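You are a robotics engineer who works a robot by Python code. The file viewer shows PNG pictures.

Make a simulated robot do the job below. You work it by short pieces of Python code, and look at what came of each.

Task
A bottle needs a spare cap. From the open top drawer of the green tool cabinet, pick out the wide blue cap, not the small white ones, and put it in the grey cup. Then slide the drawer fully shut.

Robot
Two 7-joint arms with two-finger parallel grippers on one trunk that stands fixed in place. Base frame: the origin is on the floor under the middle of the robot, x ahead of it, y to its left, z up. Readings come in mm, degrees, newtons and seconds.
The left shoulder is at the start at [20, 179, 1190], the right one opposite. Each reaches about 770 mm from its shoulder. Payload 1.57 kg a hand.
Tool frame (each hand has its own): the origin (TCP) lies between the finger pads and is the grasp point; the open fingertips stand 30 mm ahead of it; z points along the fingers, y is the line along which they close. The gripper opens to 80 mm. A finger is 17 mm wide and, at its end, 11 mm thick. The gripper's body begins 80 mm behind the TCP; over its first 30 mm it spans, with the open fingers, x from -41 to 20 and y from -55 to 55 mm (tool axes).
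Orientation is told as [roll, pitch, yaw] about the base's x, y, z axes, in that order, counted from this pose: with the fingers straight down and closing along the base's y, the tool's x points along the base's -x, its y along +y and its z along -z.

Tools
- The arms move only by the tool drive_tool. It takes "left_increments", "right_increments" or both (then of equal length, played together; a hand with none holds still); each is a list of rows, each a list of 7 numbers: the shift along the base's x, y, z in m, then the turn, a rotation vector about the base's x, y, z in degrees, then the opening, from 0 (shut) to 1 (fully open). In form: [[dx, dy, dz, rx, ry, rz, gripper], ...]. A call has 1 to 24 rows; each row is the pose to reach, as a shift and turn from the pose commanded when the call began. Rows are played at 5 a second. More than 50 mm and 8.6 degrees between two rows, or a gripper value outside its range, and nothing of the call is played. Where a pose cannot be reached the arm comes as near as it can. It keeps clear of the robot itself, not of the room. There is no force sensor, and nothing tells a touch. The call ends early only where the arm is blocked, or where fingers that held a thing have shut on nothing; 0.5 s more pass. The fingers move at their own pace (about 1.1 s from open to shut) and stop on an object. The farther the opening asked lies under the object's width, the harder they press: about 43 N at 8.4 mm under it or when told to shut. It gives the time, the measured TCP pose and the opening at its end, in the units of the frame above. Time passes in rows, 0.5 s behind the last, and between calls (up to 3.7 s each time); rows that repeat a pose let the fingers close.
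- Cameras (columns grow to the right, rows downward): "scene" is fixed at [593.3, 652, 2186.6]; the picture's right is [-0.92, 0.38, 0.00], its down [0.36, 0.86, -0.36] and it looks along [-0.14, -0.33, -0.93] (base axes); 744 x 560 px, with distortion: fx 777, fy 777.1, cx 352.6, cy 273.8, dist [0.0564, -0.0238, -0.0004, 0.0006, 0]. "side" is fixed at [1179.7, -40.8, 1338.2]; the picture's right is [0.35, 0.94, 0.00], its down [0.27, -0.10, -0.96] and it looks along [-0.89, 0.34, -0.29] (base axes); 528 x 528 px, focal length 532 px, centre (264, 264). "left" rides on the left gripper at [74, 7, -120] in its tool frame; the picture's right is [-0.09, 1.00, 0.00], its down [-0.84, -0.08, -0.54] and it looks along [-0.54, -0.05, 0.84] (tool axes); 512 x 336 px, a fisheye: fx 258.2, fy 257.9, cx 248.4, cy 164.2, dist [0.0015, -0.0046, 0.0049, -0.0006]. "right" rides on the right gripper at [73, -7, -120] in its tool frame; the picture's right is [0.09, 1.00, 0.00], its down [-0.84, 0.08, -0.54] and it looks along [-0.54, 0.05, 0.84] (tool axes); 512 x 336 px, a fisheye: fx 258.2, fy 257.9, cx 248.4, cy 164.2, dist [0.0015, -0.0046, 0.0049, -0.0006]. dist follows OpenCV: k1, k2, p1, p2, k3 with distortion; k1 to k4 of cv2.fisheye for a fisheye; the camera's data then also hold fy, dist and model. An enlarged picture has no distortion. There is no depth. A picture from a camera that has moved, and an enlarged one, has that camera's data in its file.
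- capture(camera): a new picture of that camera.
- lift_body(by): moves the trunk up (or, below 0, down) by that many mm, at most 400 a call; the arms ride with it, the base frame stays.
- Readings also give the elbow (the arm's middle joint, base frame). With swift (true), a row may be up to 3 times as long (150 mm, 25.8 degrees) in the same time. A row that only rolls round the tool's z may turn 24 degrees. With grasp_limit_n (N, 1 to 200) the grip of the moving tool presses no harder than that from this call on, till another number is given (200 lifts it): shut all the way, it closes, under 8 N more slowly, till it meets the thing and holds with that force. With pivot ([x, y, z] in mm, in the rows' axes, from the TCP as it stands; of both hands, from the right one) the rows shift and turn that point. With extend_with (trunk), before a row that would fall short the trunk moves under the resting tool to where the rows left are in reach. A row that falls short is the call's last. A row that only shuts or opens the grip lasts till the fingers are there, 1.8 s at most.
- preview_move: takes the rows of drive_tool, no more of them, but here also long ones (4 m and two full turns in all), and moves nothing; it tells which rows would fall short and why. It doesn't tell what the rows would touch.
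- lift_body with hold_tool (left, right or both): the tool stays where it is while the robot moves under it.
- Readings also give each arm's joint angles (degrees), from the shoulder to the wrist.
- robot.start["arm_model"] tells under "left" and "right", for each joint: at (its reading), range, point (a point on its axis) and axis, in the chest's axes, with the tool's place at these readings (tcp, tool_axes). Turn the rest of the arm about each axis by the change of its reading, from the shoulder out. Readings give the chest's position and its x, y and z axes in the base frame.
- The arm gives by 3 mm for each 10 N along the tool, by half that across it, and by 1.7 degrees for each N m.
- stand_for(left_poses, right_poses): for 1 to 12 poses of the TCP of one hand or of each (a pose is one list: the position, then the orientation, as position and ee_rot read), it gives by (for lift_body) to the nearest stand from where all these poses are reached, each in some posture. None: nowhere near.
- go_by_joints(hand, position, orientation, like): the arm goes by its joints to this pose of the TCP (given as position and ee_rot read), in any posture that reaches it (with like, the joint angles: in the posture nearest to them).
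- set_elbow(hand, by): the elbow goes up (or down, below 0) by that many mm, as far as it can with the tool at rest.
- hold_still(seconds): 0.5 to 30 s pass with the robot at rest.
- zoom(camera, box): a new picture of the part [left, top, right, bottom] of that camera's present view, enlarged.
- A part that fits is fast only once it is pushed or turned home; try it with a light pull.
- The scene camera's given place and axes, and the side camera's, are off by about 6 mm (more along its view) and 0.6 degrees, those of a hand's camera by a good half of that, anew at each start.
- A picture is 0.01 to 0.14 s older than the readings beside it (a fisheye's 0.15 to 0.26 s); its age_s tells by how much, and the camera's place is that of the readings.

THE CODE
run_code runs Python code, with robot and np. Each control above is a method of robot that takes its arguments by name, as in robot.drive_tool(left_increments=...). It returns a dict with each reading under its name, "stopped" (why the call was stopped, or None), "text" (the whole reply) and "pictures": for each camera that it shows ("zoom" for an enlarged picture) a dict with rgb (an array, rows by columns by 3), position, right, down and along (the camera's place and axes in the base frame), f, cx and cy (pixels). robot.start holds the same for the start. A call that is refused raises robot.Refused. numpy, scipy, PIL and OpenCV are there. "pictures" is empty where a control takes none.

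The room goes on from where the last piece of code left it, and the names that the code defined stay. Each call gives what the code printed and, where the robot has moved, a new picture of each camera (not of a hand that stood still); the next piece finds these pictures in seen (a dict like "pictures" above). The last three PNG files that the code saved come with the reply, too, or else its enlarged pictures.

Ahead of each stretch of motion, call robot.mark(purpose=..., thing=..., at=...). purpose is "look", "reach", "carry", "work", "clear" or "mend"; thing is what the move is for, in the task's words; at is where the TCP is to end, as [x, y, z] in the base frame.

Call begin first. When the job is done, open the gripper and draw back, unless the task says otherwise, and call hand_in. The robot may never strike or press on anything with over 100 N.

Request:
begin()

```text
The code runs in /workdir/runs/start0.
clock: 0.0
left_position: [318.5, 365.0, 1301.4]
left_ee_rot: [0.0, -0.1, -0.1]
left_grip_width: 80.2
left_joint angles: [-8.3, 133.5, 28.3, 76.1, 131.0, -111.8, 8.7]
left_elbow: [74.9, 380.7, 1394.7]
right_position: [399.5, 32.6, 1283.9]
right_ee_rot: [-0.1, -0.1, -0.2]
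right_grip_width: 80.0
right_joint angles: [127.0, 0.7, -86.4, 50.8, -61.7, 115.2, -122.2]
right_elbow: [252.3, -155.8, 1367.1]
trunk travel left (down, up): [-243.0, 327.0]
chest position: [-0.5, 0.2, 1189.7]
chest axes: [[1.0, -0.0004, 0.0], [0.0004, 1.0, 0.0], [0.0, 0.0, 1.0]]
at 0 s; pictures: scene, right, left, side
```

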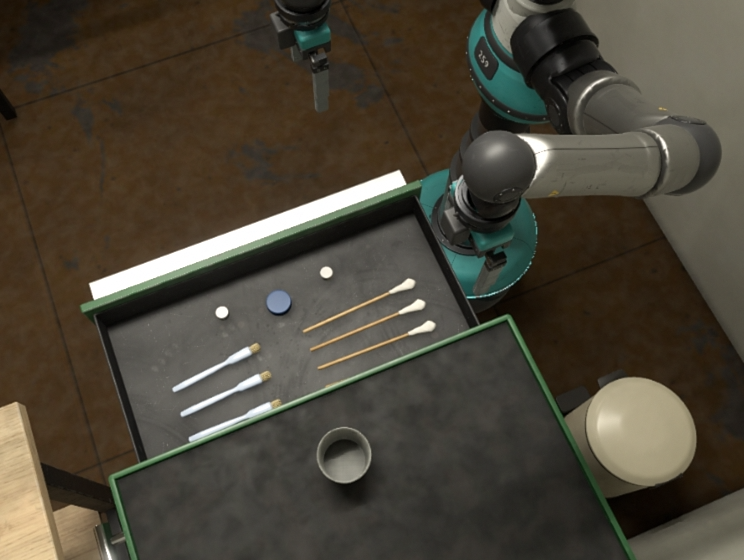

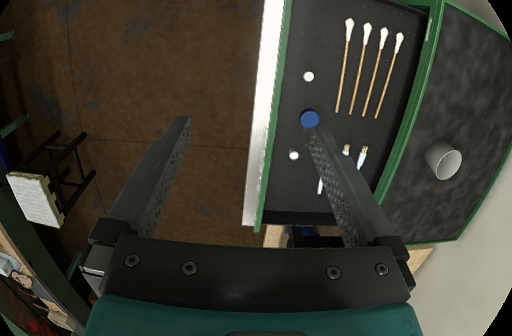

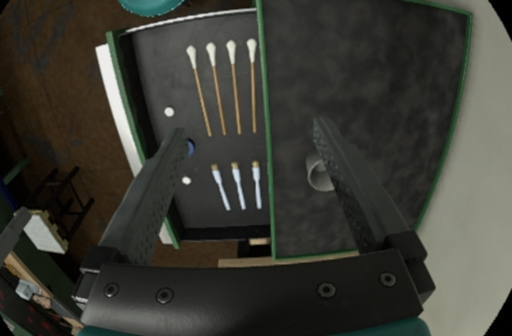

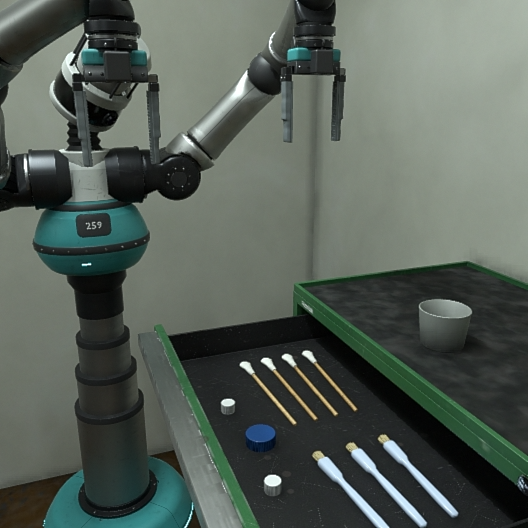

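```python
import json
from PIL import Image
s=robot.start
print({k:v for k,v in s.items() if k not in('pictures','text')})
for k,p in s['pictures'].items():
    print(k,{a:b for a,b in p.items() if a!='rgb'})
z1=robot.zoom(camera='scene',box=[200,240,360,360])
z2=robot.zoom(camera='side',box=[200,380,330,510])
z3=robot.zoom(camera='scene',box=[280,400,410,510])
for z in (z1,z2,z3):
    p=z['pictures']['zoom'];print(p['rgb'].shape,{a:b for a,b in p.items() if a!='rgb'})
```

```text
{'stopped': None, 'clock': 0.0, 'left_position': [318.5, 365.0, 1301.4], 'left_ee_rot': [0.0, -0.1, -0.1], 'left_grip_width': 80.2, 'left_joint angles': [-8.3, 133.5, 28.3, 76.1, 131.0, -111.8, 8.7], 'left_elbow': [74.9, 380.7, 1394.7], 'right_position': [399.5, 32.6, 1283.9], 'right_ee_rot': [-0.1, -0.1, -0.2], 'right_grip_width': 80.0, 'right_joint angles': [127.0, 0.7, -86.4, 50.8, -61.7, 115.2, -122.2], 'right_elbow': [252.3, -155.8, 1367.1], 'trunk travel left (down, up)': [-243.0, 327.0], 'chest position': [-0.5, 0.2, 1189.7], 'chest axes': [[1.0, -0.0004, 0.0], [0.0004, 1.0, 0.0], [0.0, 0.0, 1.0]], 'arm_model': {'left': {'at': [-8.29, 133.46, 28.26, 76.05, 131.0, -111.77, 8.72], 'range': [[-66.0, 170.0], [-23.0, 147.0], [-147.0, 147.0], [2.0, 144.0], [-164.0, 164.0], [-115.0, 115.0], [-172.0, 172.0]], 'point': [[20.0, 113.2, 0.0], [20.0, 179.2, 0.0], [28.7, 242.6, 59.5], [75.0, 381.4, 204.2], [150.4, 391.4, 253.4], [318.1, 365.6, 321.2], [318.1, 365.6, 266.2]], 'axis': [[0.0, -1.0, 0.0], [0.9895, 0.0, -0.1442], [-0.0992, -0.7259, -0.6806], [0.3764, 0.6058, -0.7009], [-0.9179, 0.1412, -0.3708], [-0.152, -0.9884, 0.0], [0.0, 0.0, 1.0]], 'slides': [False, False, False, False, False, False, False], 'tcp': [318.1, 365.6, 111.2], 'tool_axes': [[-1.0, 0.0004, 0.0], [0.0004, 1.0, 0.0], [0.0, 0.0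, -1.0]]}, 'right': {'at': [127.0, 0.72, -86.36, 50.83, -61.66, 115.16, -122.2], 'range': [[-66.0, 170.0], [-23.0, 147.0], [-147.0, 147.0], [2.0, 144.0], [-164.0, 164.0], [-115.0, 115.0], [-172.0, 172.0]], 'point': [[20.0, -113.2, 0.0], [20.0, -179.2, 0.0], [89.8, -180.3, 52.6], [251.8, -154.6, 176.9], [311.3, -106.9, 225.6], [399.5, 33.0, 303.4], [399.5, 33.0, 248.4]], 'axis': [[0.0, -1.0, 0.0], [0.6018, 0.0, -0.7986], [0.7986, -0.0126, 0.6018], [-0.6012, -0.0635, 0.7966], [0.4827, 0.7656, 0.4253], [-0.8459, 0.5333, 0.0], [0.0001, 0.0, -1.0]], 'slides': [False, False, False, False, False, False, False], 'tcp': [399.5, 33.0, 93.4], 'tool_axes': [[-1.0, 0.0005, -0.0001], [0.0005, 1.0, 0.0], [0.0001, 0.0, -1.0]]}}}
scene {'position': array([ 593.3,  652. , 2186.6]), 'right': array([-0.9245,  0.3811,  0.    ]), 'down': array([ 0.3558,  0.8632, -0.3582]), 'along': array([-0.1365, -0.3312, -0.9336]), 'f': 777.0, 'cx': 352.6, 'cy': 273.8, 'fy': 777.1, 'dist': array([ 0.0564, -0.0238, -0.0004,  0.0006,  0.    ]), 'model': 'radial', 'age_s': 0.085}
right {'position': array([ 325. ,   27. , 1404.7]), 'right': array([-9.200e-02,  9.957e-01, -1.000e-04]), 'down': array([0.837 , 0.0774, 0.5418]), 'along': array([ 0.5394,  0.0497, -0.8405]), 'f': 258.2, 'cx': 248.4, 'cy': 164.2, 'fy': 257.9, 'dist': array([ 0.0015, -0.0046,  0.0049, -0.0006]), 'model': 'fisheye', 'age_s': 0.178}
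left {'position': array([ 243.7,  372. , 1421.3]), 'right': array([9.180e-02, 9.958e-01, 3.000e-04]), 'down': array([ 0.8365, -0.0772,  0.5424]), 'along': array([ 0.5402, -0.0496, -0.8401]), 'f': 258.2, 'cx': 248.4, 'cy': 164.2, 'fy': 257.9, 'dist': array([ 0.0015, -0.0046,  0.0049, -0.0006]), 'model': 'fisheye', 'age_s': 0.207}
side {'position': array([1179.7,  -40.8, 1338.2]), 'right': array([0.354 , 0.9352, 0.    ]), 'down': array([ 0.2738, -0.1036, -0.9562]), 'along': array([-0.8943,  0.3385, -0.2927]), 'f': 532.0, 'cx': 264.0, 'cy': 264.0, 'age_s': 0.078}
(564, 744, 3) {'position': array([ 593.3,  652. , 2186.6]), 'right': array([-0.9245,  0.3811,  0.    ]), 'down': array([ 0.3558,  0.8632, -0.3582]), 'along': array([-0.1365, -0.3312, -0.9336]), 'f': 3618.5, 'cx': 709.3, 'cy': 160.1, 'age_s': 0.085}
(528, 528, 3) {'position': array([1179.7,  -40.8, 1338.2]), 'right': array([0.354 , 0.9352, 0.    ]), 'down': array([ 0.2738, -0.1036, -0.9562]), 'along': array([-0.8943,  0.3385, -0.2927]), 'f': 2160.6, 'cx': 259.9, 'cy': -471.1, 'age_s': 0.078}
(564, 744, 3) {'position': array([ 593.3,  652. , 2186.6]), 'right': array([-0.9245,  0.3811,  0.    ]), 'down': array([ 0.3558,  0.8632, -0.3582]), 'along': array([-0.1365, -0.3312, -0.9336]), 'f': 4018.8, 'cx': 411.3, 'cy': -651.8, 'age_s': 0.085}
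at 0 s; pictures: 002_zoom.png, 003_zoom.png, 004_zoom.png
```

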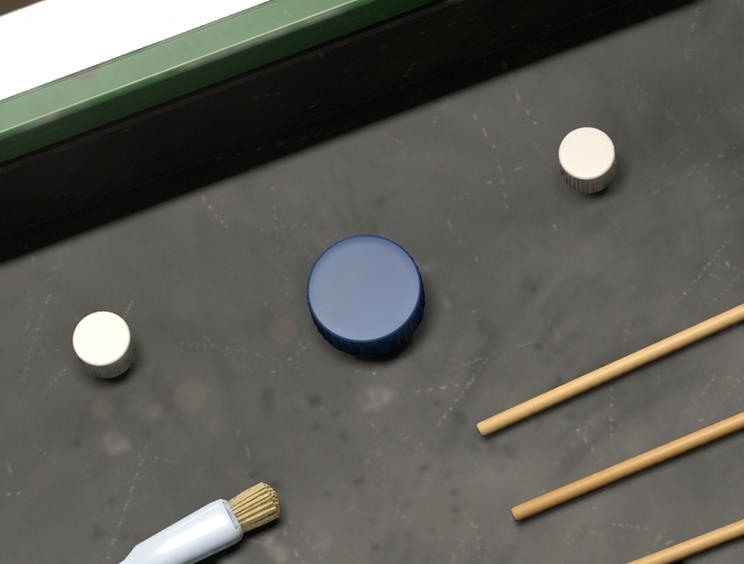

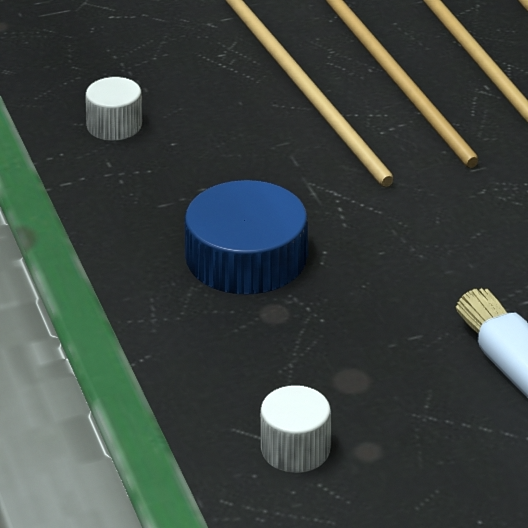

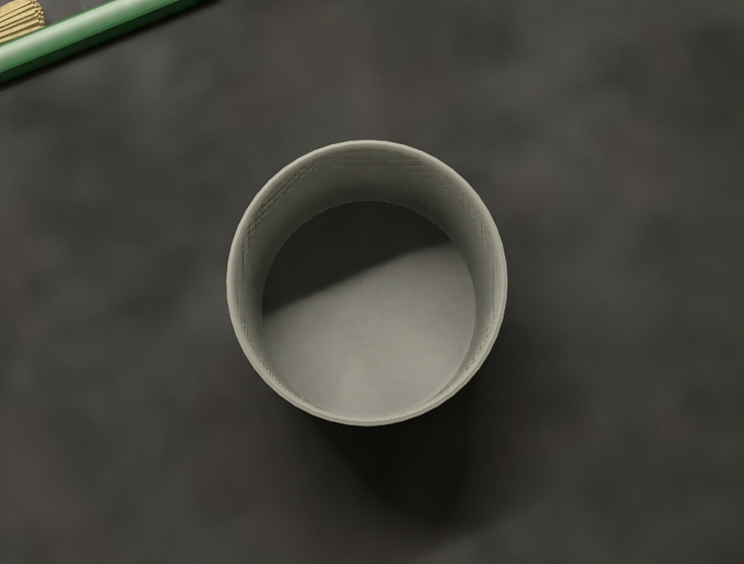

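```python
import cv2
def ray(p,u,v):
    K=np.array([[p['f'],0,p['cx']],[0,p.get('fy',p['f']),p['cy']],[0,0,1.]])
    pt=np.array([[[u,v]]],float)
    if p.get('model')=='fisheye': x,y=cv2.fisheye.undistortPoints(pt,K,np.array(p['dist']))[0,0]
    elif p.get('model')=='radial': x,y=cv2.undistortPoints(pt,K,np.array(p['dist']))[0,0]
    else: x,y=(u-p['cx'])/p['f'],(v-p['cy'])/p['f']
    d=x*np.array(p['right'])+y*np.array(p['down'])+np.array(p['along'])
    return np.array(p['position'],float),d/np.linalg.norm(d)
def tri(*rs):
    A=np.zeros((3,3));b=np.zeros(3)
    for o,d in rs:
        M=np.eye(3)-np.outer(d,d);A+=M;b+=M@o
    X=np.linalg.solve(A,b)
    return X.round(1),[round(float(np.linalg.norm(np.cross(X-o,d))),1) for o,d in rs]
def atz(r,z):
    o,d=r;return (o+d*(z-o[2])/d[2]).round(1)
def proj(p,X):
    X=np.array(X,float)-p['position'];c=np.array([[[X@p['right'],X@p['down'],X@p['along']]]])
    K=np.array([[p['f'],0,p['cx']],[0,p.get('fy',p['f']),p['cy']],[0,0,1.]])
    if p.get('model')=='fisheye': return cv2.fisheye.projectPoints(c,np.zeros(3),np.zeros(3),K,np.array(p['dist']))[0].ravel()
    return cv2.projectPoints(c,np.zeros(3),np.zeros(3),K,np.array(p.get('dist',np.zeros(5)),float))[0].ravel()
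def Z(c,b): return robot.zoom(camera=c,box=b)['pictures']['zoom']
P1,P2,P3=[z['pictures']['zoom'] for z in (z1,z2,z3)]
S=s['pictures']
print('blue',tri(ray(P1,364.5,288),ray(P2,246.5,215.5)))
print('w1',tri(ray(P1,586.5,153),ray(P2,113.5,91)))
print('w2',tri(ray(P1,102,338),ray(P2,295.5,408)))
P4=Z('right',[270,50,370,170])
P5=Z('left',[140,90,240,200])
P6=Z('side',[400,280,490,370])
```

```text
blue (array([546.2, 189.1, 874.6]), [4.8, 4.8])
w1 (array([446.7, 169.4, 872.7]), [4.8, 4.8])
w2 (array([645.7, 168.9, 873.1]), [4.5, 4.5])
at 0 s; pictures: 005_zoom.png, 006_zoom.png, 007_zoom.png
```

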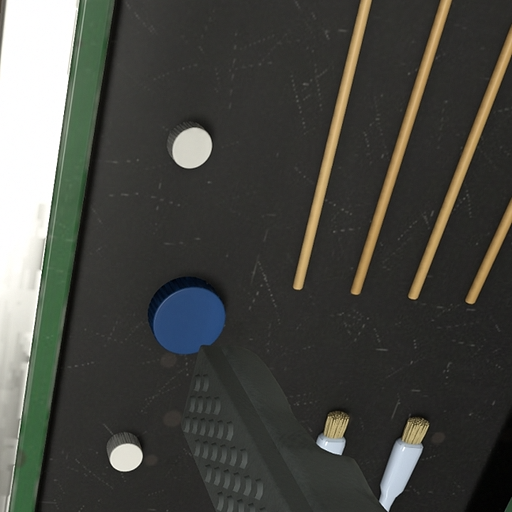

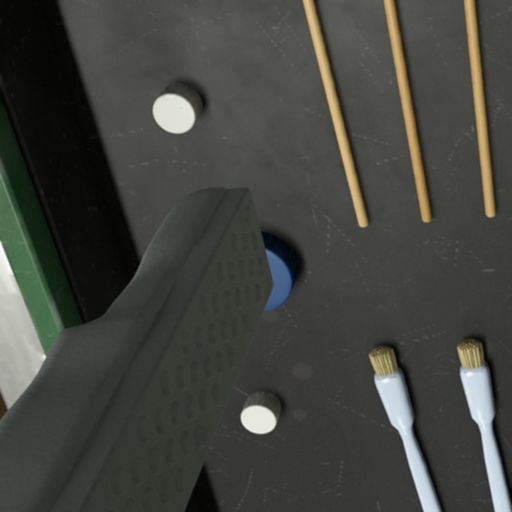

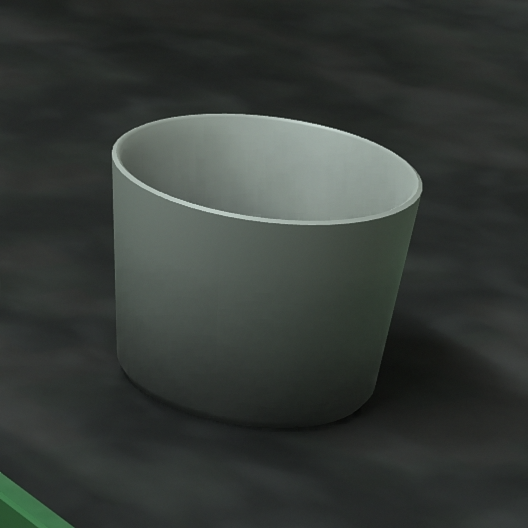

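```python
print('blue',tri(ray(P1,364.5,288),ray(P2,246.5,215.5),ray(P4,189.5,320.5)))
print('w1',tri(ray(P1,586.5,153),ray(P2,113.5,91),ray(P4,192,147.5),ray(P5,174,113.5)),tri(ray(P4,192,147.5),ray(P5,174,113.5)))
print('w2',tri(ray(P1,102,338),ray(P2,295.5,408),ray(P4,126,457.5),ray(P5,258.5,419.5)),tri(ray(P4,126,457.5),ray(P5,258.5,419.5)))
print('cup rim',tri(ray(P3,367,283),ray(P6,267,169)))
P7=Z('scene',[60,250,180,350])
P8=Z('scene',[350,150,470,250])
P9=Z('side',[120,270,340,420])
```

```text
blue (array([540.9, 189. , 869. ]), [6.4, 6.4, 5.1])
w1 (array([440. , 168.3, 866.7]), [6.5, 7.3, 3.5, 2.9]) (array([436.9, 167.3, 866.7]), [0.3, 0.3])
w2 (array([640.3, 168.4, 866.5]), [6.4, 6.7, 4.1, 2.5]) (array([634.8, 168. , 869.8]), [0.9, 0.9])
cup rim (array([ 546.4,  501.3, 1025.2]), [4.2, 4.2])
at 0 s; pictures: 008_zoom.png, 009_zoom.png, 010_zoom.png
```

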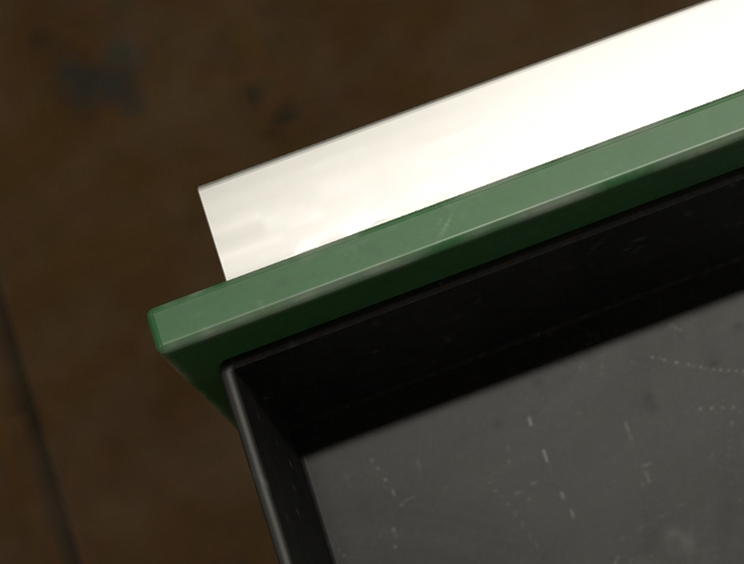

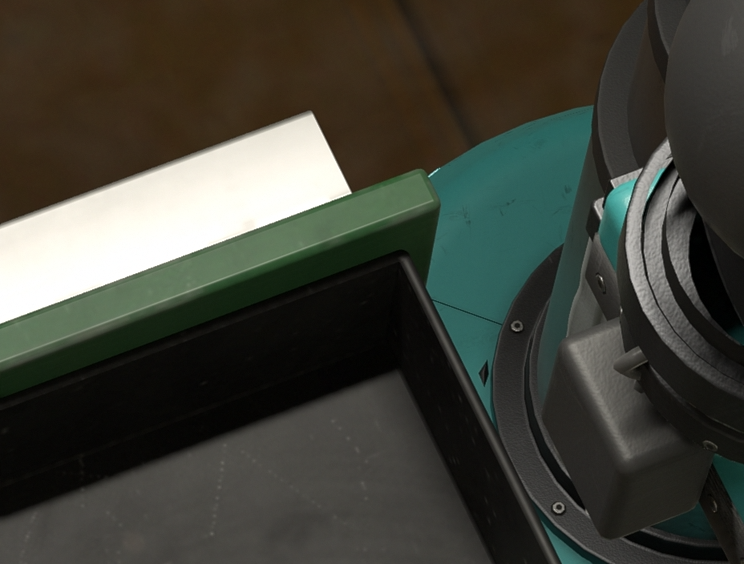

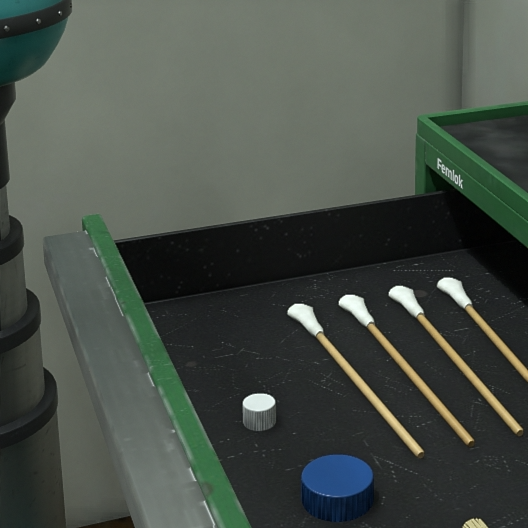

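```python
P10=Z('right',[220,180,300,245])
P11=Z('left',[80,10,160,80])
P12=Z('side',[125,310,205,390])
```

```text
at 0 s; pictures: 011_zoom.png, 012_zoom.png, 013_zoom.png
```

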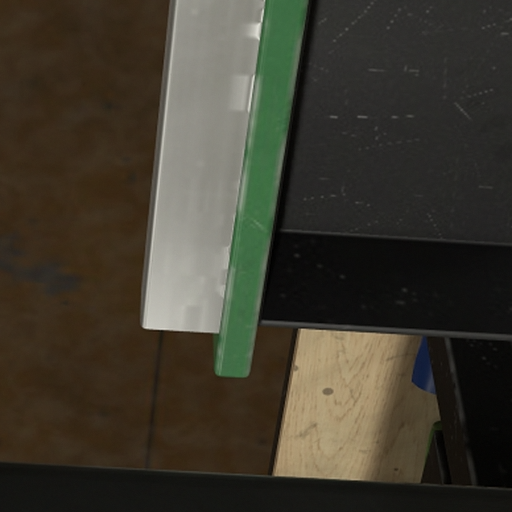

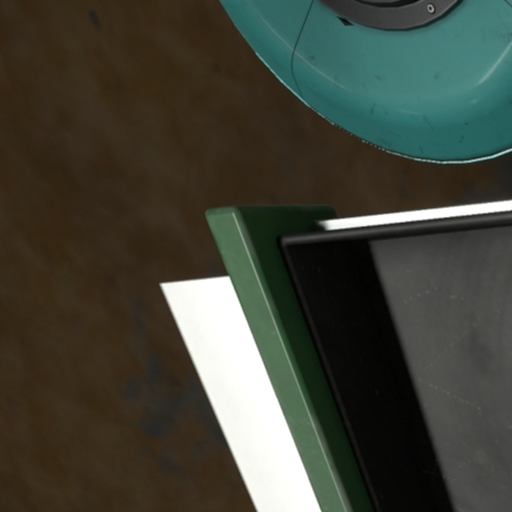

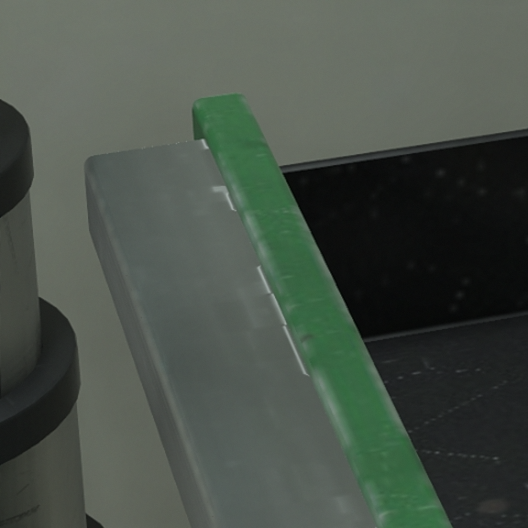

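```python
P13=Z('right',[340,0,512,260])
P14=Z('right',[410,125,480,195])
P15=Z('left',[240,130,380,270])
```

```text
at 0 s; pictures: 014_zoom.png, 015_zoom.png, 016_zoom.png
```

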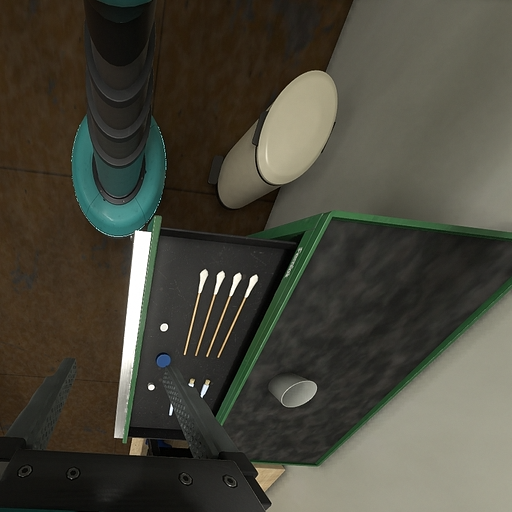

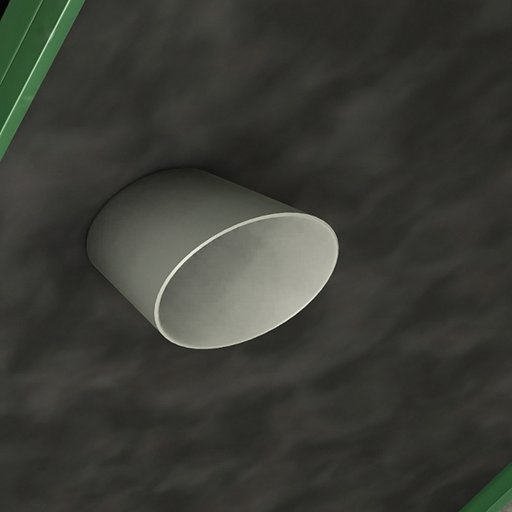

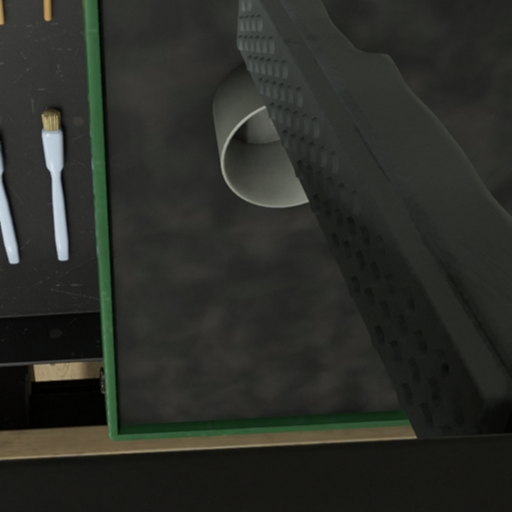

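```python
from scipy.optimize import least_squares
from scipy.spatial.transform import Rotation as Rot
obs={
'blue':[('scene',P1,364.5,288),('side',P2,246.5,215.5),('right',P4,189.5,320.5)],
'w1':[('scene',P1,586.5,153),('side',P2,113.5,91),('right',P4,192,147.5),('left',P5,174,113.5)],
'w2':[('scene',P1,102,338),('side',P2,295.5,408),('right',P4,126,457.5),('left',P5,258.5,419.5)],
'h_near':[('scene',P8,311,112),('left',P11,160,283),('side',P12,86,158)],
'h_far':[('scene',P7,198,187),('right',P10,143,328)],
'f_near':[('scene',P8,422,170),('left',P11,206,210),('side',P12,193,99)],
'f_far':[('scene',P7,149,311),('right',P10,215,376)],
'cup':[('scene',P3,367,283),('side',P6,267,169),('right',P14,246.5,281)],
'c_near':[('scene',S['scene'],509,315),('side',P9,418,117),('right',P13,331,212)],
'c_far':[('scene',S['scene'],109,475),('left',P15,110,439)],
's1':[('scene',P1,481,429),('side',P2,387,180),('right',P4,297,288),('left',P5,363,225)],
's2':[('scene',P1,516,514),('side',P2,472,161),('right',P4,356,293),('left',P5,427,220)],
}
def BA(obs):
    cams=['scene','side','right','left'];names=list(obs)
    rays={n:[(cams.index(c),)+ray(p,u,v) for c,p,u,v in obs[n]] for n in names}
    X0=np.concatenate([tri(*[r[1:] for r in rays[n]])[0] for n in names])
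    sig=np.array([[4]*3+[.4]*3]*2+[[2.2]*3+[.22]*3]*2)
    def f(x):
        C=x[:24].reshape(4,6);X=x[24:].reshape(-1,3);r=list((C/sig).ravel())
        for i,n in enumerate(names):
            for c,o,d in rays[n]:
                d2=Rot.from_rotvec(C[c,3:],degrees=True).apply(d);v=X[i]-o-C[c,:3]
                r+=list(np.cross(v,d2)/0.7)
        return np.array(r)
    R=least_squares(f,np.r_[np.zeros(24),X0])
    print('cost',R.cost);print(R.x[:24].reshape(4,6).round(2))
    out={n:R.x[24+3*i:27+3*i] for i,n in enumerate(names)}
    for n in out: print(n,out[n].round(1))
    return dict(zip(cams,R.x[:24].reshape(4,6))),out
CC,PT=BA(obs)
def cray(c,p,u,v):
    o,d=ray(p,u,v);return o+CC[c][:3],Rot.from_rotvec(CC[c][3:],degrees=True).apply(d)
def dep(p,X): return (X-p['position'])@p['along']
print('cap dia',116/P1['f']*dep(P1,PT['blue']),122/P2['f']*dep(P2,PT['blue']),'cup',280/P3['f']*dep(P3,PT['cup']))
b=tri(ray(P2,246.5,215.5),(PT['blue'],np.array([0,0,1.])))[0]
for h in (0,14,16,18,20): print(h,proj(P2,b+[19.5,-7.3,-h]))
c=tri(ray(P6,267,169),(PT['cup'],np.array([0,0,1.])))[0]
for h in (0,50,60,70): print(h,proj(P6,c+[27,-23,-h]))
```

```text
cost 8.51137397974194
[[-2.58  4.14  1.08  0.14  0.15  0.13]
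 [-3.25 -2.56 -1.14 -0.07 -0.01  0.22]
 [ 0.49 -0.5   2.19  0.15  0.01 -0.2 ]
 [ 1.27  0.02 -2.17  0.1   0.04  0.16]]
blue [538.4 189.5 867. ]
w1 [438.4 169.1 865.1]
w2 [638.6 169.5 865.3]
h_near [247.3  54.5 924.2]
h_far [830.   56.2 925.1]
f_near [223.   88.7 926.7]
f_far [854.2  89.9 927.3]
cup [ 537.3  504.6 1019.3]
c_near [199.6 390.1 966. ]
c_far [876.1 389.4 968.4]
s1 [516.9 254.8 853.2]
s2 [516.8 291.4 853.4]
cap dia 44.64443461503434 44.574928462658306 cup 79.86528094417969
0 [236.91640207 250.20877159]
14 [237.03814883 283.77656518]
16 [237.05543601 288.54295561]
18 [237.07269707 293.30214319]
20 [237.08993207 298.05414425]
0 [247.65932855 214.40880592]
50 [229.29761414 388.03705585]
60 [225.70239114 422.03346082]
70 [222.13224713 455.79271891]
at 0 s; pictures: none, as the robot has not moved
```

```python
from scipy.interpolate import PchipInterpolator
R0=np.diag([-1.,1,-1])
def E(e): return Rot.from_euler('xyz',e,degrees=True)
def tz(e): return E(e).apply([0,0,-1.])
cmd={'left':[np.array(s['left_position']),E(s['left_ee_rot']),1.0],'right':[np.array(s['right_position']),E(s['right_ee_rot']),1.0]}
def rows(hand,wps,n,ease=True):
    p0,r0,g0=cmd[hand]
    V=[np.r_[0,0,0,0,0,0,g0]]+[np.r_[np.array(p,float)-p0,(E(e)*r0.inv()).as_rotvec(degrees=True),g] for p,e,g in wps]
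    V=np.array(V);d=np.diff(V,axis=0)
    L=np.r_[0,np.cumsum(np.maximum(np.maximum(np.linalg.norm(d[:,:3],axis=1),5.8*np.linalg.norm(d[:,3:6],axis=1)),1e-3))]
    t=np.arange(1,n+1)/n
    if ease: t=0.35*t+0.65*(3*t*t-2*t**3)
    Q=PchipInterpolator(L,V)(t*L[-1]);Q[:,6]=Q[:,6].clip(0,1)
    dd=np.diff(np.vstack([V[0],Q]),axis=0)
    print('max step',np.linalg.norm(dd[:,:3],axis=1).max().round(1),np.linalg.norm(dd[:,3:6],axis=1).max().round(1))
    Q[:,:3]/=1000
    return Q.tolist()
def done(hand,wp): cmd[hand]=[np.array(wp[0],float),E(wp[1]),wp[2]]
cap=PT['blue'].copy();cup=PT['cup'].copy()
for pit in (-15,-20,-25):
    eg=[0,pit,0];ec=[0,pit,32]
    g=np.array([cap[0],cap[1],856])-30*tz(eg)
    c=np.array([cup[0],cup[1],1008])-30*tz(ec)
    W=[(g+[0,0,70],eg),(g,eg),(g+[0,0,130],eg),(c+[0,-100,60],ec),(c+[0,0,50],ec),(c,ec)]
    p0,r0,_=cmd['left']
    rr=[list(np.r_[(p-p0)/1000,(E(e)*r0.inv()).as_rotvec(degrees=True),0.8]) for p,e in W]
    print(pit,robot.preview_move(left_increments=rr)['text'])
```

```text
-15 left hand would fall short: row 1, 2, 3 (row 1: joint 1, 2 at its end (1 is at the shoulder); short by 8.0 mm and 0.0 degrees; another posture of the arm reaches the last pose; with extend_with the robot looks for a place from which the rows are in reach)
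-20 left hand would fall short: row 2, 3 (row 2: joint 1, 2 at its end (1 is at the shoulder); short by 56.0 mm and 0.0 degrees; another posture of the arm reaches the last pose; with extend_with the robot looks for a place from which the rows are in reach)
-25 left hand would fall short: row 2 (row 2: joint 1, 2 at its end (1 is at the shoulder); short by 40.0 mm and 0.0 degrees; another posture of the arm reaches the last pose; with extend_with the robot looks for a place from which the rows are in reach)
at 0 s; pictures: scene, side
```

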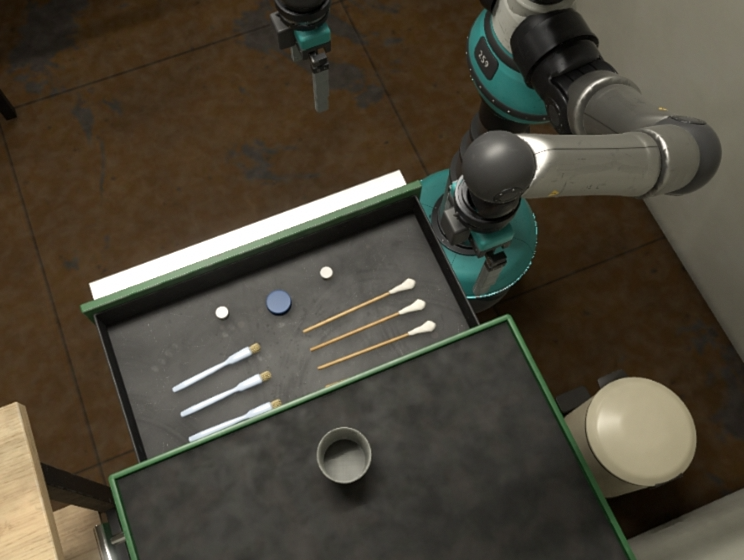

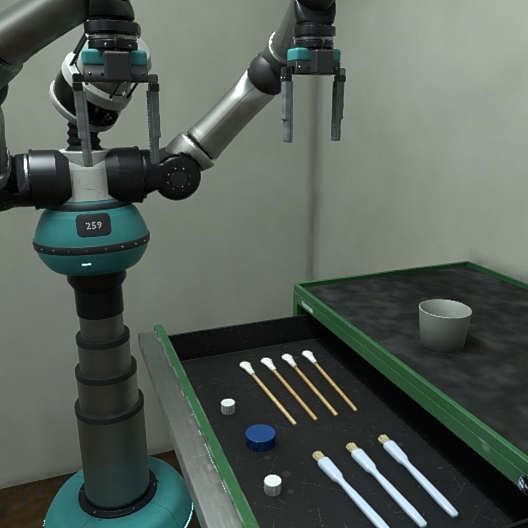

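```python
AM=s['arm_model'];CH=np.array(s['chest position'])
def fk(hand,q,ch=None):
    ch=CH if ch is None else ch
    m=AM[hand];R=np.eye(3);t=np.zeros(3);pts=[]
    for i in range(7):
        a=np.array(m['axis'][i]);a=a/np.linalg.norm(a);p=np.array(m['point'][i])
        pts.append(R@p+t+ch)
        Ri=cv2.Rodrigues(a*np.radians(q[i]-m['at'][i]))[0]
        t=t+R@(p-Ri@p);R=R@Ri
    return R@np.array(m['tcp'])+t+ch,R@np.array(m['tool_axes']).T,np.array(pts)
def ik(hand,p,e,q0,w=0.01,ch=None):
    Rt=E(e).as_matrix()@R0;rg=np.array(AM[hand]['range'])
    def f(q):
        P,R,_=fk(hand,q,ch);return np.r_[P-p,5*Rot.from_matrix(R@Rt.T).as_rotvec(degrees=True),w*(q-q0)]
    r=least_squares(f,np.clip(q0,rg[:,0]+4,rg[:,1]-4),bounds=(rg[:,0]+3,rg[:,1]-3),max_nfev=60)
    return r.x,np.linalg.norm(r.fun[:6])
qL=np.array(s['left_joint angles']);rng=np.random.default_rng(0);rg=np.array(AM['left']['range'])
eg=[0,-20,0];g=np.array([cap[0],cap[1],856])-30*tz(eg);pre=g-120*tz(eg)
print(g,pre)
sol=[]
for i in range(40):
    q,er=ik('left',pre,eg,rng.uniform(rg[:,0],rg[:,1]) if i else qL)
    if er<1: sol.append(q)
sol.sort(key=lambda q:np.linalg.norm(q-qL))
p0=cmd['left'][0];u=(pre-p0)/np.linalg.norm(pre-p0)
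for q in sol:
    path=np.array([fk('left',qL+(q-qL)*t)[0] for t in np.linspace(0,1,21)])
    print(q.round(),'elbow',fk('left',q)[2][3].round(),'dev',np.linalg.norm(np.cross(path-p0,u),axis=1).max().round(),'len',np.linalg.norm(np.diff(path,axis=0),axis=1).sum().round())
```

```text
[528.10039472 189.48854253 884.19077862] [487.05797752 189.48854253 996.95389312]
[-52. 144.  37. 102.  98. -46.  56.] elbow [ 228.  337. 1322.] dev 65.0 len 418.0
[-52. 144.  37. 102.  98. -46.  56.] elbow [ 228.  337. 1322.] dev 65.0 len 418.0
[-63. 136.  54. 102.  88. -58.  57.] elbow [ 228.  366. 1277.] dev 60.0 len 414.0
[-63. 136.  54. 102.  88. -58.  57.] elbow [ 228.  366. 1277.] dev 60.0 len 414.0
[  54.   36.  -37.  102.   49. -107.   39.] elbow [ 231.  337. 1062.] dev 240.0 len 694.0
[  58.   40.  -44.  102.   54. -103.   42.] elbow [ 230.  351. 1081.] dev 237.0 len 688.0
[  49.   30.  -29.  102.   42. -112.   33.] elbow [ 232.  315. 1041.] dev 246.0 len 703.0
[ 86.  50. -84. 102.  72. -81.  53.] elbow [ 228.  384. 1178.] dev 228.0 len 677.0
[ 94.  50. -94. 102.  76. -76.  54.] elbow [ 228.  384. 1201.] dev 227.0 len 675.0
[ 97.  50. -99. 102.  78. -74.  55.] elbow [ 228.  383. 1212.] dev 226.0 len 674.0
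[  91.   50.  -91.  102. -105.   78. -126.] elbow [ 228.  385. 1193.] dev 309.0 len 1061.0
[  94.   50.  -94.  102. -104.   76. -126.] elbow [ 228.  384. 1201.] dev 312.0 len 1070.0
[ 110.   47. -116.  102.  -96.   65. -123.] elbow [ 228.  375. 1252.] dev 330.0 len 1144.0
[  74.   48.  -68.  102. -114.   89. -130.] elbow [ 229.  378. 1141.] dev 296.0 len 1011.0
[  54.   36.  -37.  102. -131.  107. -141.] elbow [ 231.  337. 1063.] dev 288.0 len 970.0
at 0 s; pictures: none, as the robot has not moved
```

```python
ec=[0,-20,32];c=np.array([cup[0],cup[1],1008])-30*tz(ec)
for dz in (0,-40,-70,-100,-130):
    ch=CH+[0,0,dz];q=qL
    print('trunk',dz)
    W=[(pre,eg),(g,eg),(g+[0,0,130],eg),(c+[0,-100,60],ec),(c+[0,0,50],ec),(c,ec)]
    for p,e in W:
        q,er=ik('left',p,e,q,ch=ch);print('  ',q.round(),round(er,1),fk('left',q,ch)[2][3].round())
    p0,r0,_=cmd['left']
    rr=[list(np.r_[(p-p0-[0,0,dz])/1000,(E(e)*r0.inv()).as_rotvec(degrees=True),0.8]) for p,e in W]
    print(robot.preview_move(left_increments=rr)['text'])
```

```text
trunk 0
   [-52. 144.  37. 102.  98. -46.  56.] 0.0 [ 228.  337. 1322.]
   [-63. 144.  31.  98.  87. -32.  61.] 49.1 [ 248.  339. 1279.]
   [-60. 144.  48.  90. 100. -54.  47.] 0.0 [ 244.  334. 1297.]
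   [-52. 132.  44.  69. 105. -70.  45.] 0.0 [ 198.  381. 1303.]
   [-61. 131.  47.  46. 109. -71.  23.] 0.0 [ 208.  387. 1274.]
   [-63. 130.  41.  50. 113. -62.  25.] 0.0 [ 208.  391. 1262.]
left hand would fall short: row 2, 3 (row 2: joint 1, 2 at its end (1 is at the shoulder); short by 42.0 mm and 0.0 degrees; another posture of the arm reaches the last pose; with extend_with the robot looks for a place from which the rows are in reach)
trunk -40
   [-47. 144.  37. 102. 104. -50.  52.] 0.0 [ 215.  337. 1300.]
   [-63. 144.  37.  95.  92. -39.  56.] 27.2 [ 249.  337. 1241.]
   [-56. 144.  49.  88. 104. -59.  44.] 0.0 [ 236.  333. 1273.]
   [-49. 134.  45.  64. 107. -75.  41.] 0.0 [ 198.  373. 1277.]
   [-58. 134.  48.  40. 111. -76.  19.] 0.0 [ 214.  375. 1247.]
   [-61. 130.  46.  47. 110. -69.  23.] 0.0 [ 207.  389. 1231.]
left hand would fall short: row 2 (row 2: joint 1, 2 at its end (1 is at the shoulder); short by 12.0 mm and 0.0 degrees; another posture of the arm reaches the last pose; with extend_with the robot looks for a place from which the rows are in reach)
trunk -70
   [-44. 144.  38. 100. 108. -53.  48.] 0.0 [ 206.  336. 1282.]
   [-63. 144.  42.  93.  95. -44.  53.] 13.5 [ 249.  335. 1213.]
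   [-54. 144.  52.  87. 106. -63.  42.] 0.0 [ 231.  333. 1252.]
   [-48. 136.  47.  60. 108. -79.  39.] 0.0 [ 200.  366. 1255.]
   [-58. 137.  49.  32. 112. -81.  15.] 0.0 [ 224.  361. 1223.]
   [-60. 132.  48.  43. 110. -74.  21.] 0.0 [ 210.  382. 1210.]
every row is in reach
trunk -100
   [-41. 144.  40.  98. 112. -57.  45.] 0.0 [ 198.  336. 1261.]
   [-63. 144.  47.  90.  97. -51.  50.] 2.3 [ 249.  334. 1185.]
   [-53. 144.  55.  84. 108. -68.  40.] 0.0 [ 227.  332. 1228.]
   [-48. 139.  50.  54. 108. -84.  36.] 0.0 [ 205.  356. 1231.]
   [-63. 144.  62.  14. 103. -88.   7.] 0.8 [ 249.  330. 1192.]
   [-62. 133.  61.  37. 101. -81.  19.] 0.0 [ 217.  376. 1179.]
every row is in reach
trunk -130
   [-39. 144.  42.  96. 115. -62.  43.] 0.0 [ 192.  335. 1238.]
   [-60. 144.  48.  90. 100. -54.  47.] 0.0 [ 244.  334. 1167.]
   [-52. 144.  60.  81. 108. -73.  39.] 0.0 [ 226.  331. 1201.]
   [-49. 141.  54.  46. 107. -89.  32.] 0.0 [ 213.  343. 1206.]
   [-63. 144.  87.  14.  80. -93.   7.] 9.7 [ 245.  328. 1173.]
   [-63. 137.  68.  28.  97. -86.  14.] 0.0 [ 230.  358. 1155.]
left hand would fall short: row 5 (row 5: joint 2 at its end (1 is at the shoulder); short by 29.0 mm and 0.0 degrees; another posture of the arm reaches the last pose; with extend_with the robot looks for a place from which the rows are in reach)
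at 0 s; pictures: scene, side
```

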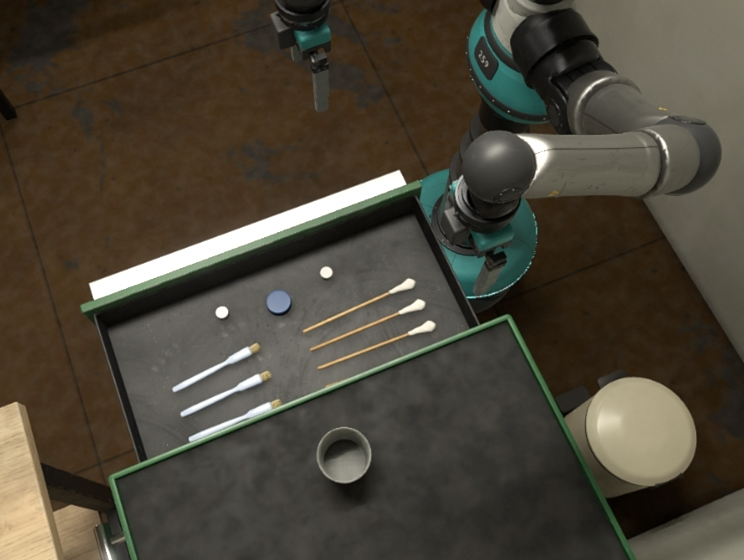

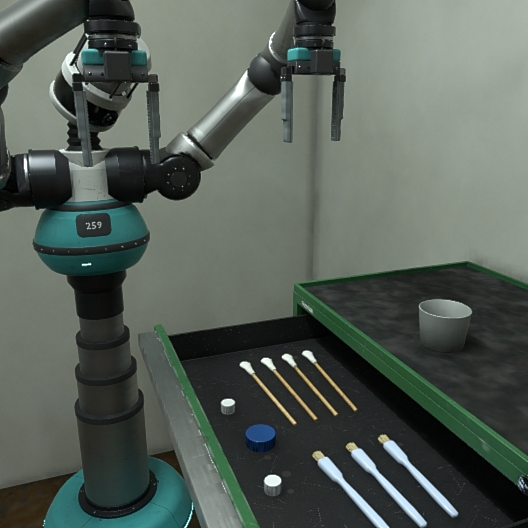

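```python
dz=-105
def pv(hand,W,dz=0):
    p0,r0,_=cmd[hand]
    rr=[list(np.r_[(np.array(w[0])-p0-[0,0,dz])/1000,(E(w[1])*r0.inv()).as_rotvec(degrees=True),0.8]) for w in W]
    print(hand,robot.preview_move(**{hand+'_increments':rr})['text'])
eg=[0,-22,0];ec=[0,-22,32]
g=np.array([cap[0],cap[1],856])-30*tz(eg);pre=g+[-15,0,70];c=np.array([cup[0],cup[1],1010])-30*tz(ec)
pv('left',[(pre,eg),(g,eg),(g+[0,0,130],eg),(c+[0,-100,60],ec),(c+[0,0,50],ec),(c,ec),(c+[-20,-10,60],ec),([380,470,1160],ec)],dz)
qR=np.array(s['right_joint angles'])
for er_,x in (([45,0,0],450),([45,0,-30],500),([40,0,-35],500),([50,0,-35],520),([0,-45,45],500)):
    W=[(np.array([x,y,914.])-30*tz(er_),er_) for y in (20,120,220,300,365)]
    print(er_,x,tz(er_).round(2));pv('right',W,dz)
    q=qR
    for p,e in W:
        q,er=ik('right',p,e,q,ch=CH+[0,0,dz]);print('  ',q.round(),round(er,1),fk('right',q,CH+[0,0,dz])[2][3].round())
F1=Z('side',[270,70,360,160]);F2=Z('scene',[290,50,360,120])
```

```text
left every row is in reach
[45, 0, 0] 450 [ 0.    0.71 -0.71]
right right hand would fall short: row 5 (row 5: joint 2 at its end (1 is at the shoulder); short by 26.0 mm and 0.0 degrees; no clear posture reaches the last pose from here; it does with the tool turned by [21.0, -15.0, -15.0] degrees about the base axes; with extend_with the robot looks for a place from which the rows are in reach)
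   [  84.   39.  -82.   92.  -64.   60. -135.] 0.0 [ 261. -342. 1064.]
   [  86.   24.  -85.   86.  -69.   55. -126.] 0.0 [ 297. -272. 1070.]
   [  88.    6.  -87.   71.  -71.   52. -122.] 0.0 [ 312. -182. 1075.]
   [  88.  -11.  -86.   51.  -70.   53. -126.] 0.0 [ 299.  -94. 1076.]
   [  89.  -20.  -90.   43.  -66.   48. -126.] 24.7 [ 283.  -53. 1081.]
[45, 0, -30] 500 [ 0.35  0.61 -0.71]
right right hand would fall short: row 5 (row 5: joint 2 at its end (1 is at the shoulder); short by 23.0 mm and 0.0 degrees; no clear posture reaches the last pose from here; it does with the tool turned by [26.0, -15.0, 0.0] degrees about the base axes; with extend_with the robot looks for a place from which the rows are in reach)
   [ 87.  41. -86. 101. -93.  48. -89.] 0.0 [ 259. -347. 1073.]
   [  88.   24.  -87.   94. -102.   48.  -76.] 0.0 [ 297. -270. 1075.]
   [  89.    5.  -88.   79. -105.   48.  -72.] 0.0 [ 312. -177. 1078.]
   [  88.  -12.  -88.   58. -103.   47.  -76.] 0.0 [ 298.  -91. 1078.]
   [  89.  -20.  -90.   50. -101.   43.  -76.] 27.6 [ 283.  -53. 1080.]
[40, 0, -35] 500 [ 0.37  0.53 -0.77]
right right hand would fall short: row 5 (row 5: joint 2 at its end (1 is at the shoulder); short by 43.0 mm and 0.0 degrees; no clear posture reaches the last pose from here; it does with the tool turned by [25.0, -17.0, 0.0] degrees about the base axes; with extend_with the robot looks for a place from which the rows are in reach)
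   [ 88.  38. -85. 101. -97.  54. -79.] 0.0 [ 267. -334. 1080.]
   [  90.   20.  -87.   92. -104.   55.  -69.] 0.0 [ 303. -253. 1084.]
   [  90.    1.  -88.   75. -105.   55.  -66.] 0.0 [ 311. -157. 1087.]
   [  90.  -17.  -87.   52. -103.   54.  -72.] 0.0 [ 290.  -67. 1087.]
   [  91.  -20.  -90.   52. -104.   48.  -68.] 42.1 [ 283.  -53. 1087.]
[50, 0, -35] 520 [ 0.44  0.63 -0.64]
right right hand would fall short: row 5 (row 5: joint 2 at its end (1 is at the shoulder); short by 19.0 mm and 0.0 degrees; no clear posture reaches the last pose from here; with extend_with the robot looks for a place from which the rows are in reach)
   [  81.   41.  -81.  102. -101.   44.  -83.] 0.0 [ 256. -349. 1051.]
   [  82.   24.  -82.   94. -112.   47.  -70.] 0.0 [ 295. -272. 1049.]
   [  83.    6.  -84.   79. -117.   47.  -65.] 0.0 [ 310. -179. 1052.]
   [  84.  -11.  -84.   60. -116.   46.  -68.] 0.0 [ 298.  -94. 1057.]
   [  87.  -20.  -90.   50. -111.   39.  -67.] 25.0 [ 283.  -53. 1070.]
[0, -45, 45] 500 [ 0.5   0.5  -0.71]
right right hand would fall short: row 5 (row 5: joint 2 at its end (1 is at the shoulder); short by 32.0 mm and 0.0 degrees; no clear posture reaches the last pose from here; it does with the tool turned by [21.0, -21.0, 0.0] degrees about the base axes; with extend_with the robot looks for a place from which the rows are in reach)
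   [  92.   40.  -93.  110. -113.   49. -146.] 0.0 [ 262. -343. 1092.]
   [  92.   21.  -92.  100. -119.   53. -135.] 0.0 [ 301. -258. 1091.]
   [  91.    2.  -92.   83. -120.   54. -133.] 0.0 [ 312. -161. 1091.]
   [  91.  -15.  -91.   62. -117.   52. -138.] 0.0 [ 293.  -76. 1087.]
   [  89.  -20.  -90.   57. -120.   50. -138.] 37.5 [ 283.  -53. 1078.]
at 0 s; pictures: scene, side, 033_zoom.png, 034_zoom.png
```

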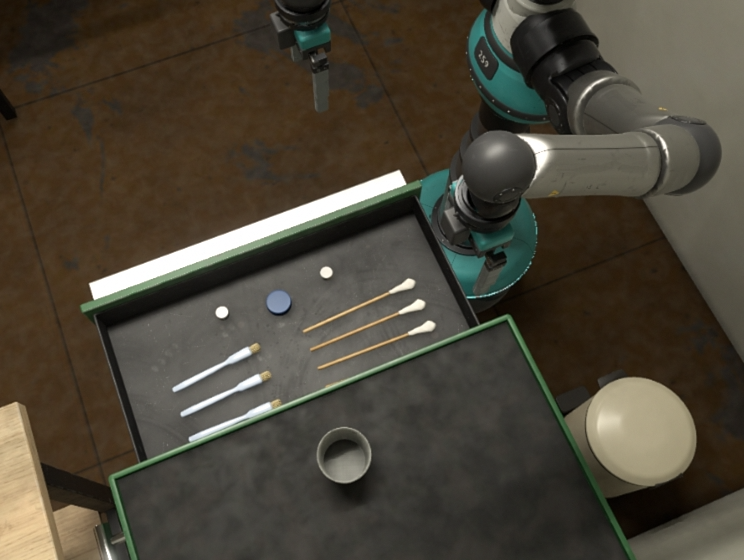

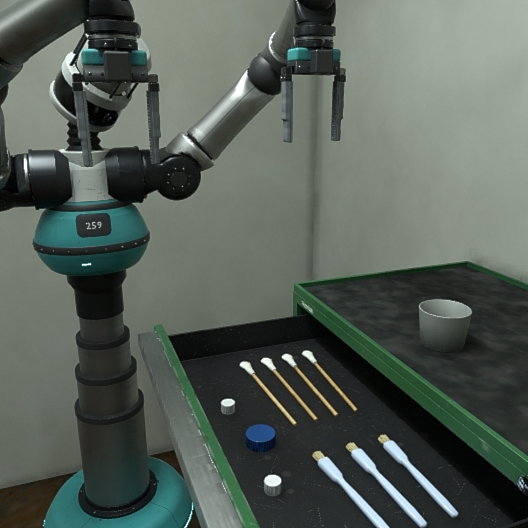

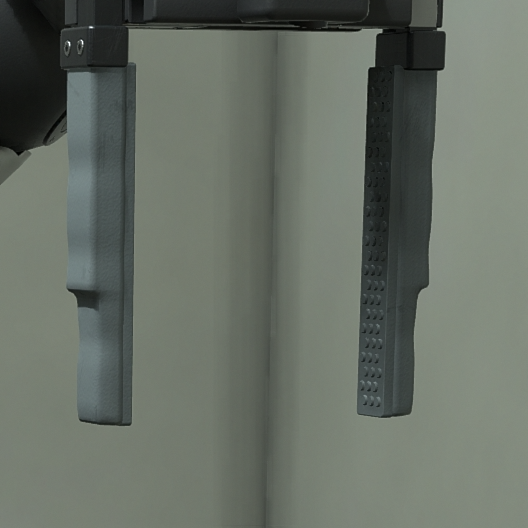

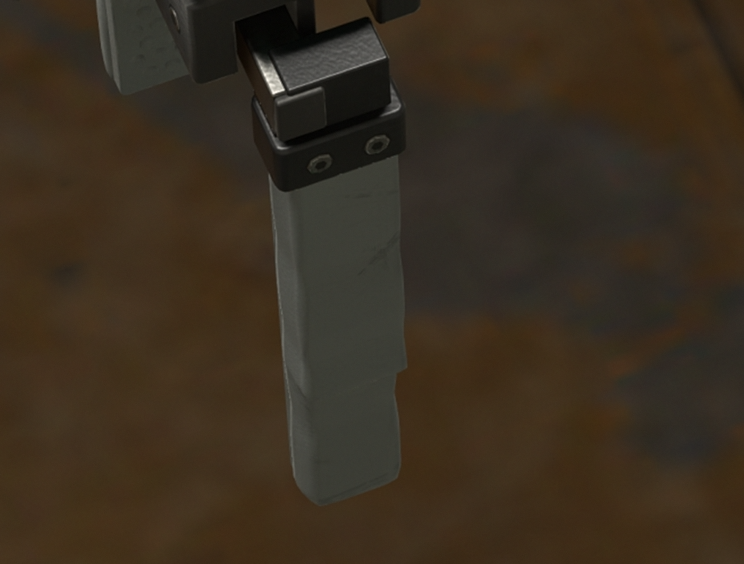

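```python
for er_,x in (([75,0,-30],490),([0,-72,60],490)):
    W=[(np.array([x,y,914.])-30*tz(er_),er_) for y in (20,120,220,300,370)]
    print(er_,x,tz(er_).round(2));pv('right',W,dz)
robot.mark(purpose='reach',thing='wide blue cap',at=g.tolist())
r=robot.lift_body(by=dz);print(r['text'])
for h in ('left','right'): cmd[h][0]=cmd[h][0]+[0,0,r['chest position'][2]-CH[2]]
W=[(pre+[-35,22,65],[0,-18,0],0.83),(pre,eg,0.8)]
rr=rows('left',W,11)
t=robot.preview_move(left_increments=rr)['text'];print(t)
if 'every row' in t:
    r=robot.drive_tool(left_increments=rr);print(r['text']);done('left',W[-1]);print(pre)
```

```text
[75, 0, -30] 490 [ 0.48  0.84 -0.26]
right every row is in reach
[0, -72, 60] 490 [ 0.48  0.82 -0.31]
right every row is in reach
clock: 1.8
left_position: [317.6, 365.3, 1196.0]
left_ee_rot: [0.0, -0.1, -0.2]
left_grip_width: 80.2
left_joint angles: [-8.3, 133.6, 28.2, 75.9, 131.1, -111.8, 8.6]
left_elbow: [75.7, 380.0, 1291.3]
right_position: [399.1, 32.1, 1178.3]
right_ee_rot: [-0.1, -0.1, -0.2]
right_grip_width: 80.0
right_joint angles: [127.0, 0.6, -86.3, 50.6, -61.8, 115.3, -122.3]
right_elbow: [249.7, -151.3, 1264.0]
trunk travel left (down, up): [-138.0, 432.0]
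chest position: [-0.0, 0.0, 1085.6]
chest axes: [[1.0, 0.0, 0.0001], [0.0, 1.0, 0.0001], [-0.0001, -0.0001, 1.0]]
max step 43.0 2.7
every row is in reach
clock: 4.7
left_position: [511.2, 189.6, 952.6]
left_ee_rot: [-0.2, -21.7, 0.4]
left_grip_width: 63.5
left_joint angles: [-50.2, 143.2, 43.7, 95.4, 103.9, -54.6, 48.5]
left_elbow: [220.6, 338.8, 1224.6]
right_position: [398.5, 33.6, 1177.8]
right_ee_rot: [-0.1, -0.1, -0.2]
right_grip_width: 80.0
right_joint angles: [127.0, 0.6, -86.3, 50.5, -61.8, 115.3, -122.3]
right_elbow: [252.9, -154.7, 1262.7]
left joints allow a turn about the tool's z of: [220.0, -120.0]
trunk travel left (down, up): [-138.0, 432.0]
chest position: [-0.1, -0.3, 1083.8]
chest axes: [[1.0, 0.0, -0.0001], [0.0, 1.0, 0.0], [0.0001, 0.0, 1.0]]
[512.12280122 189.48854253 953.81551564]
at 5 s; pictures: scene, right, left, side
```

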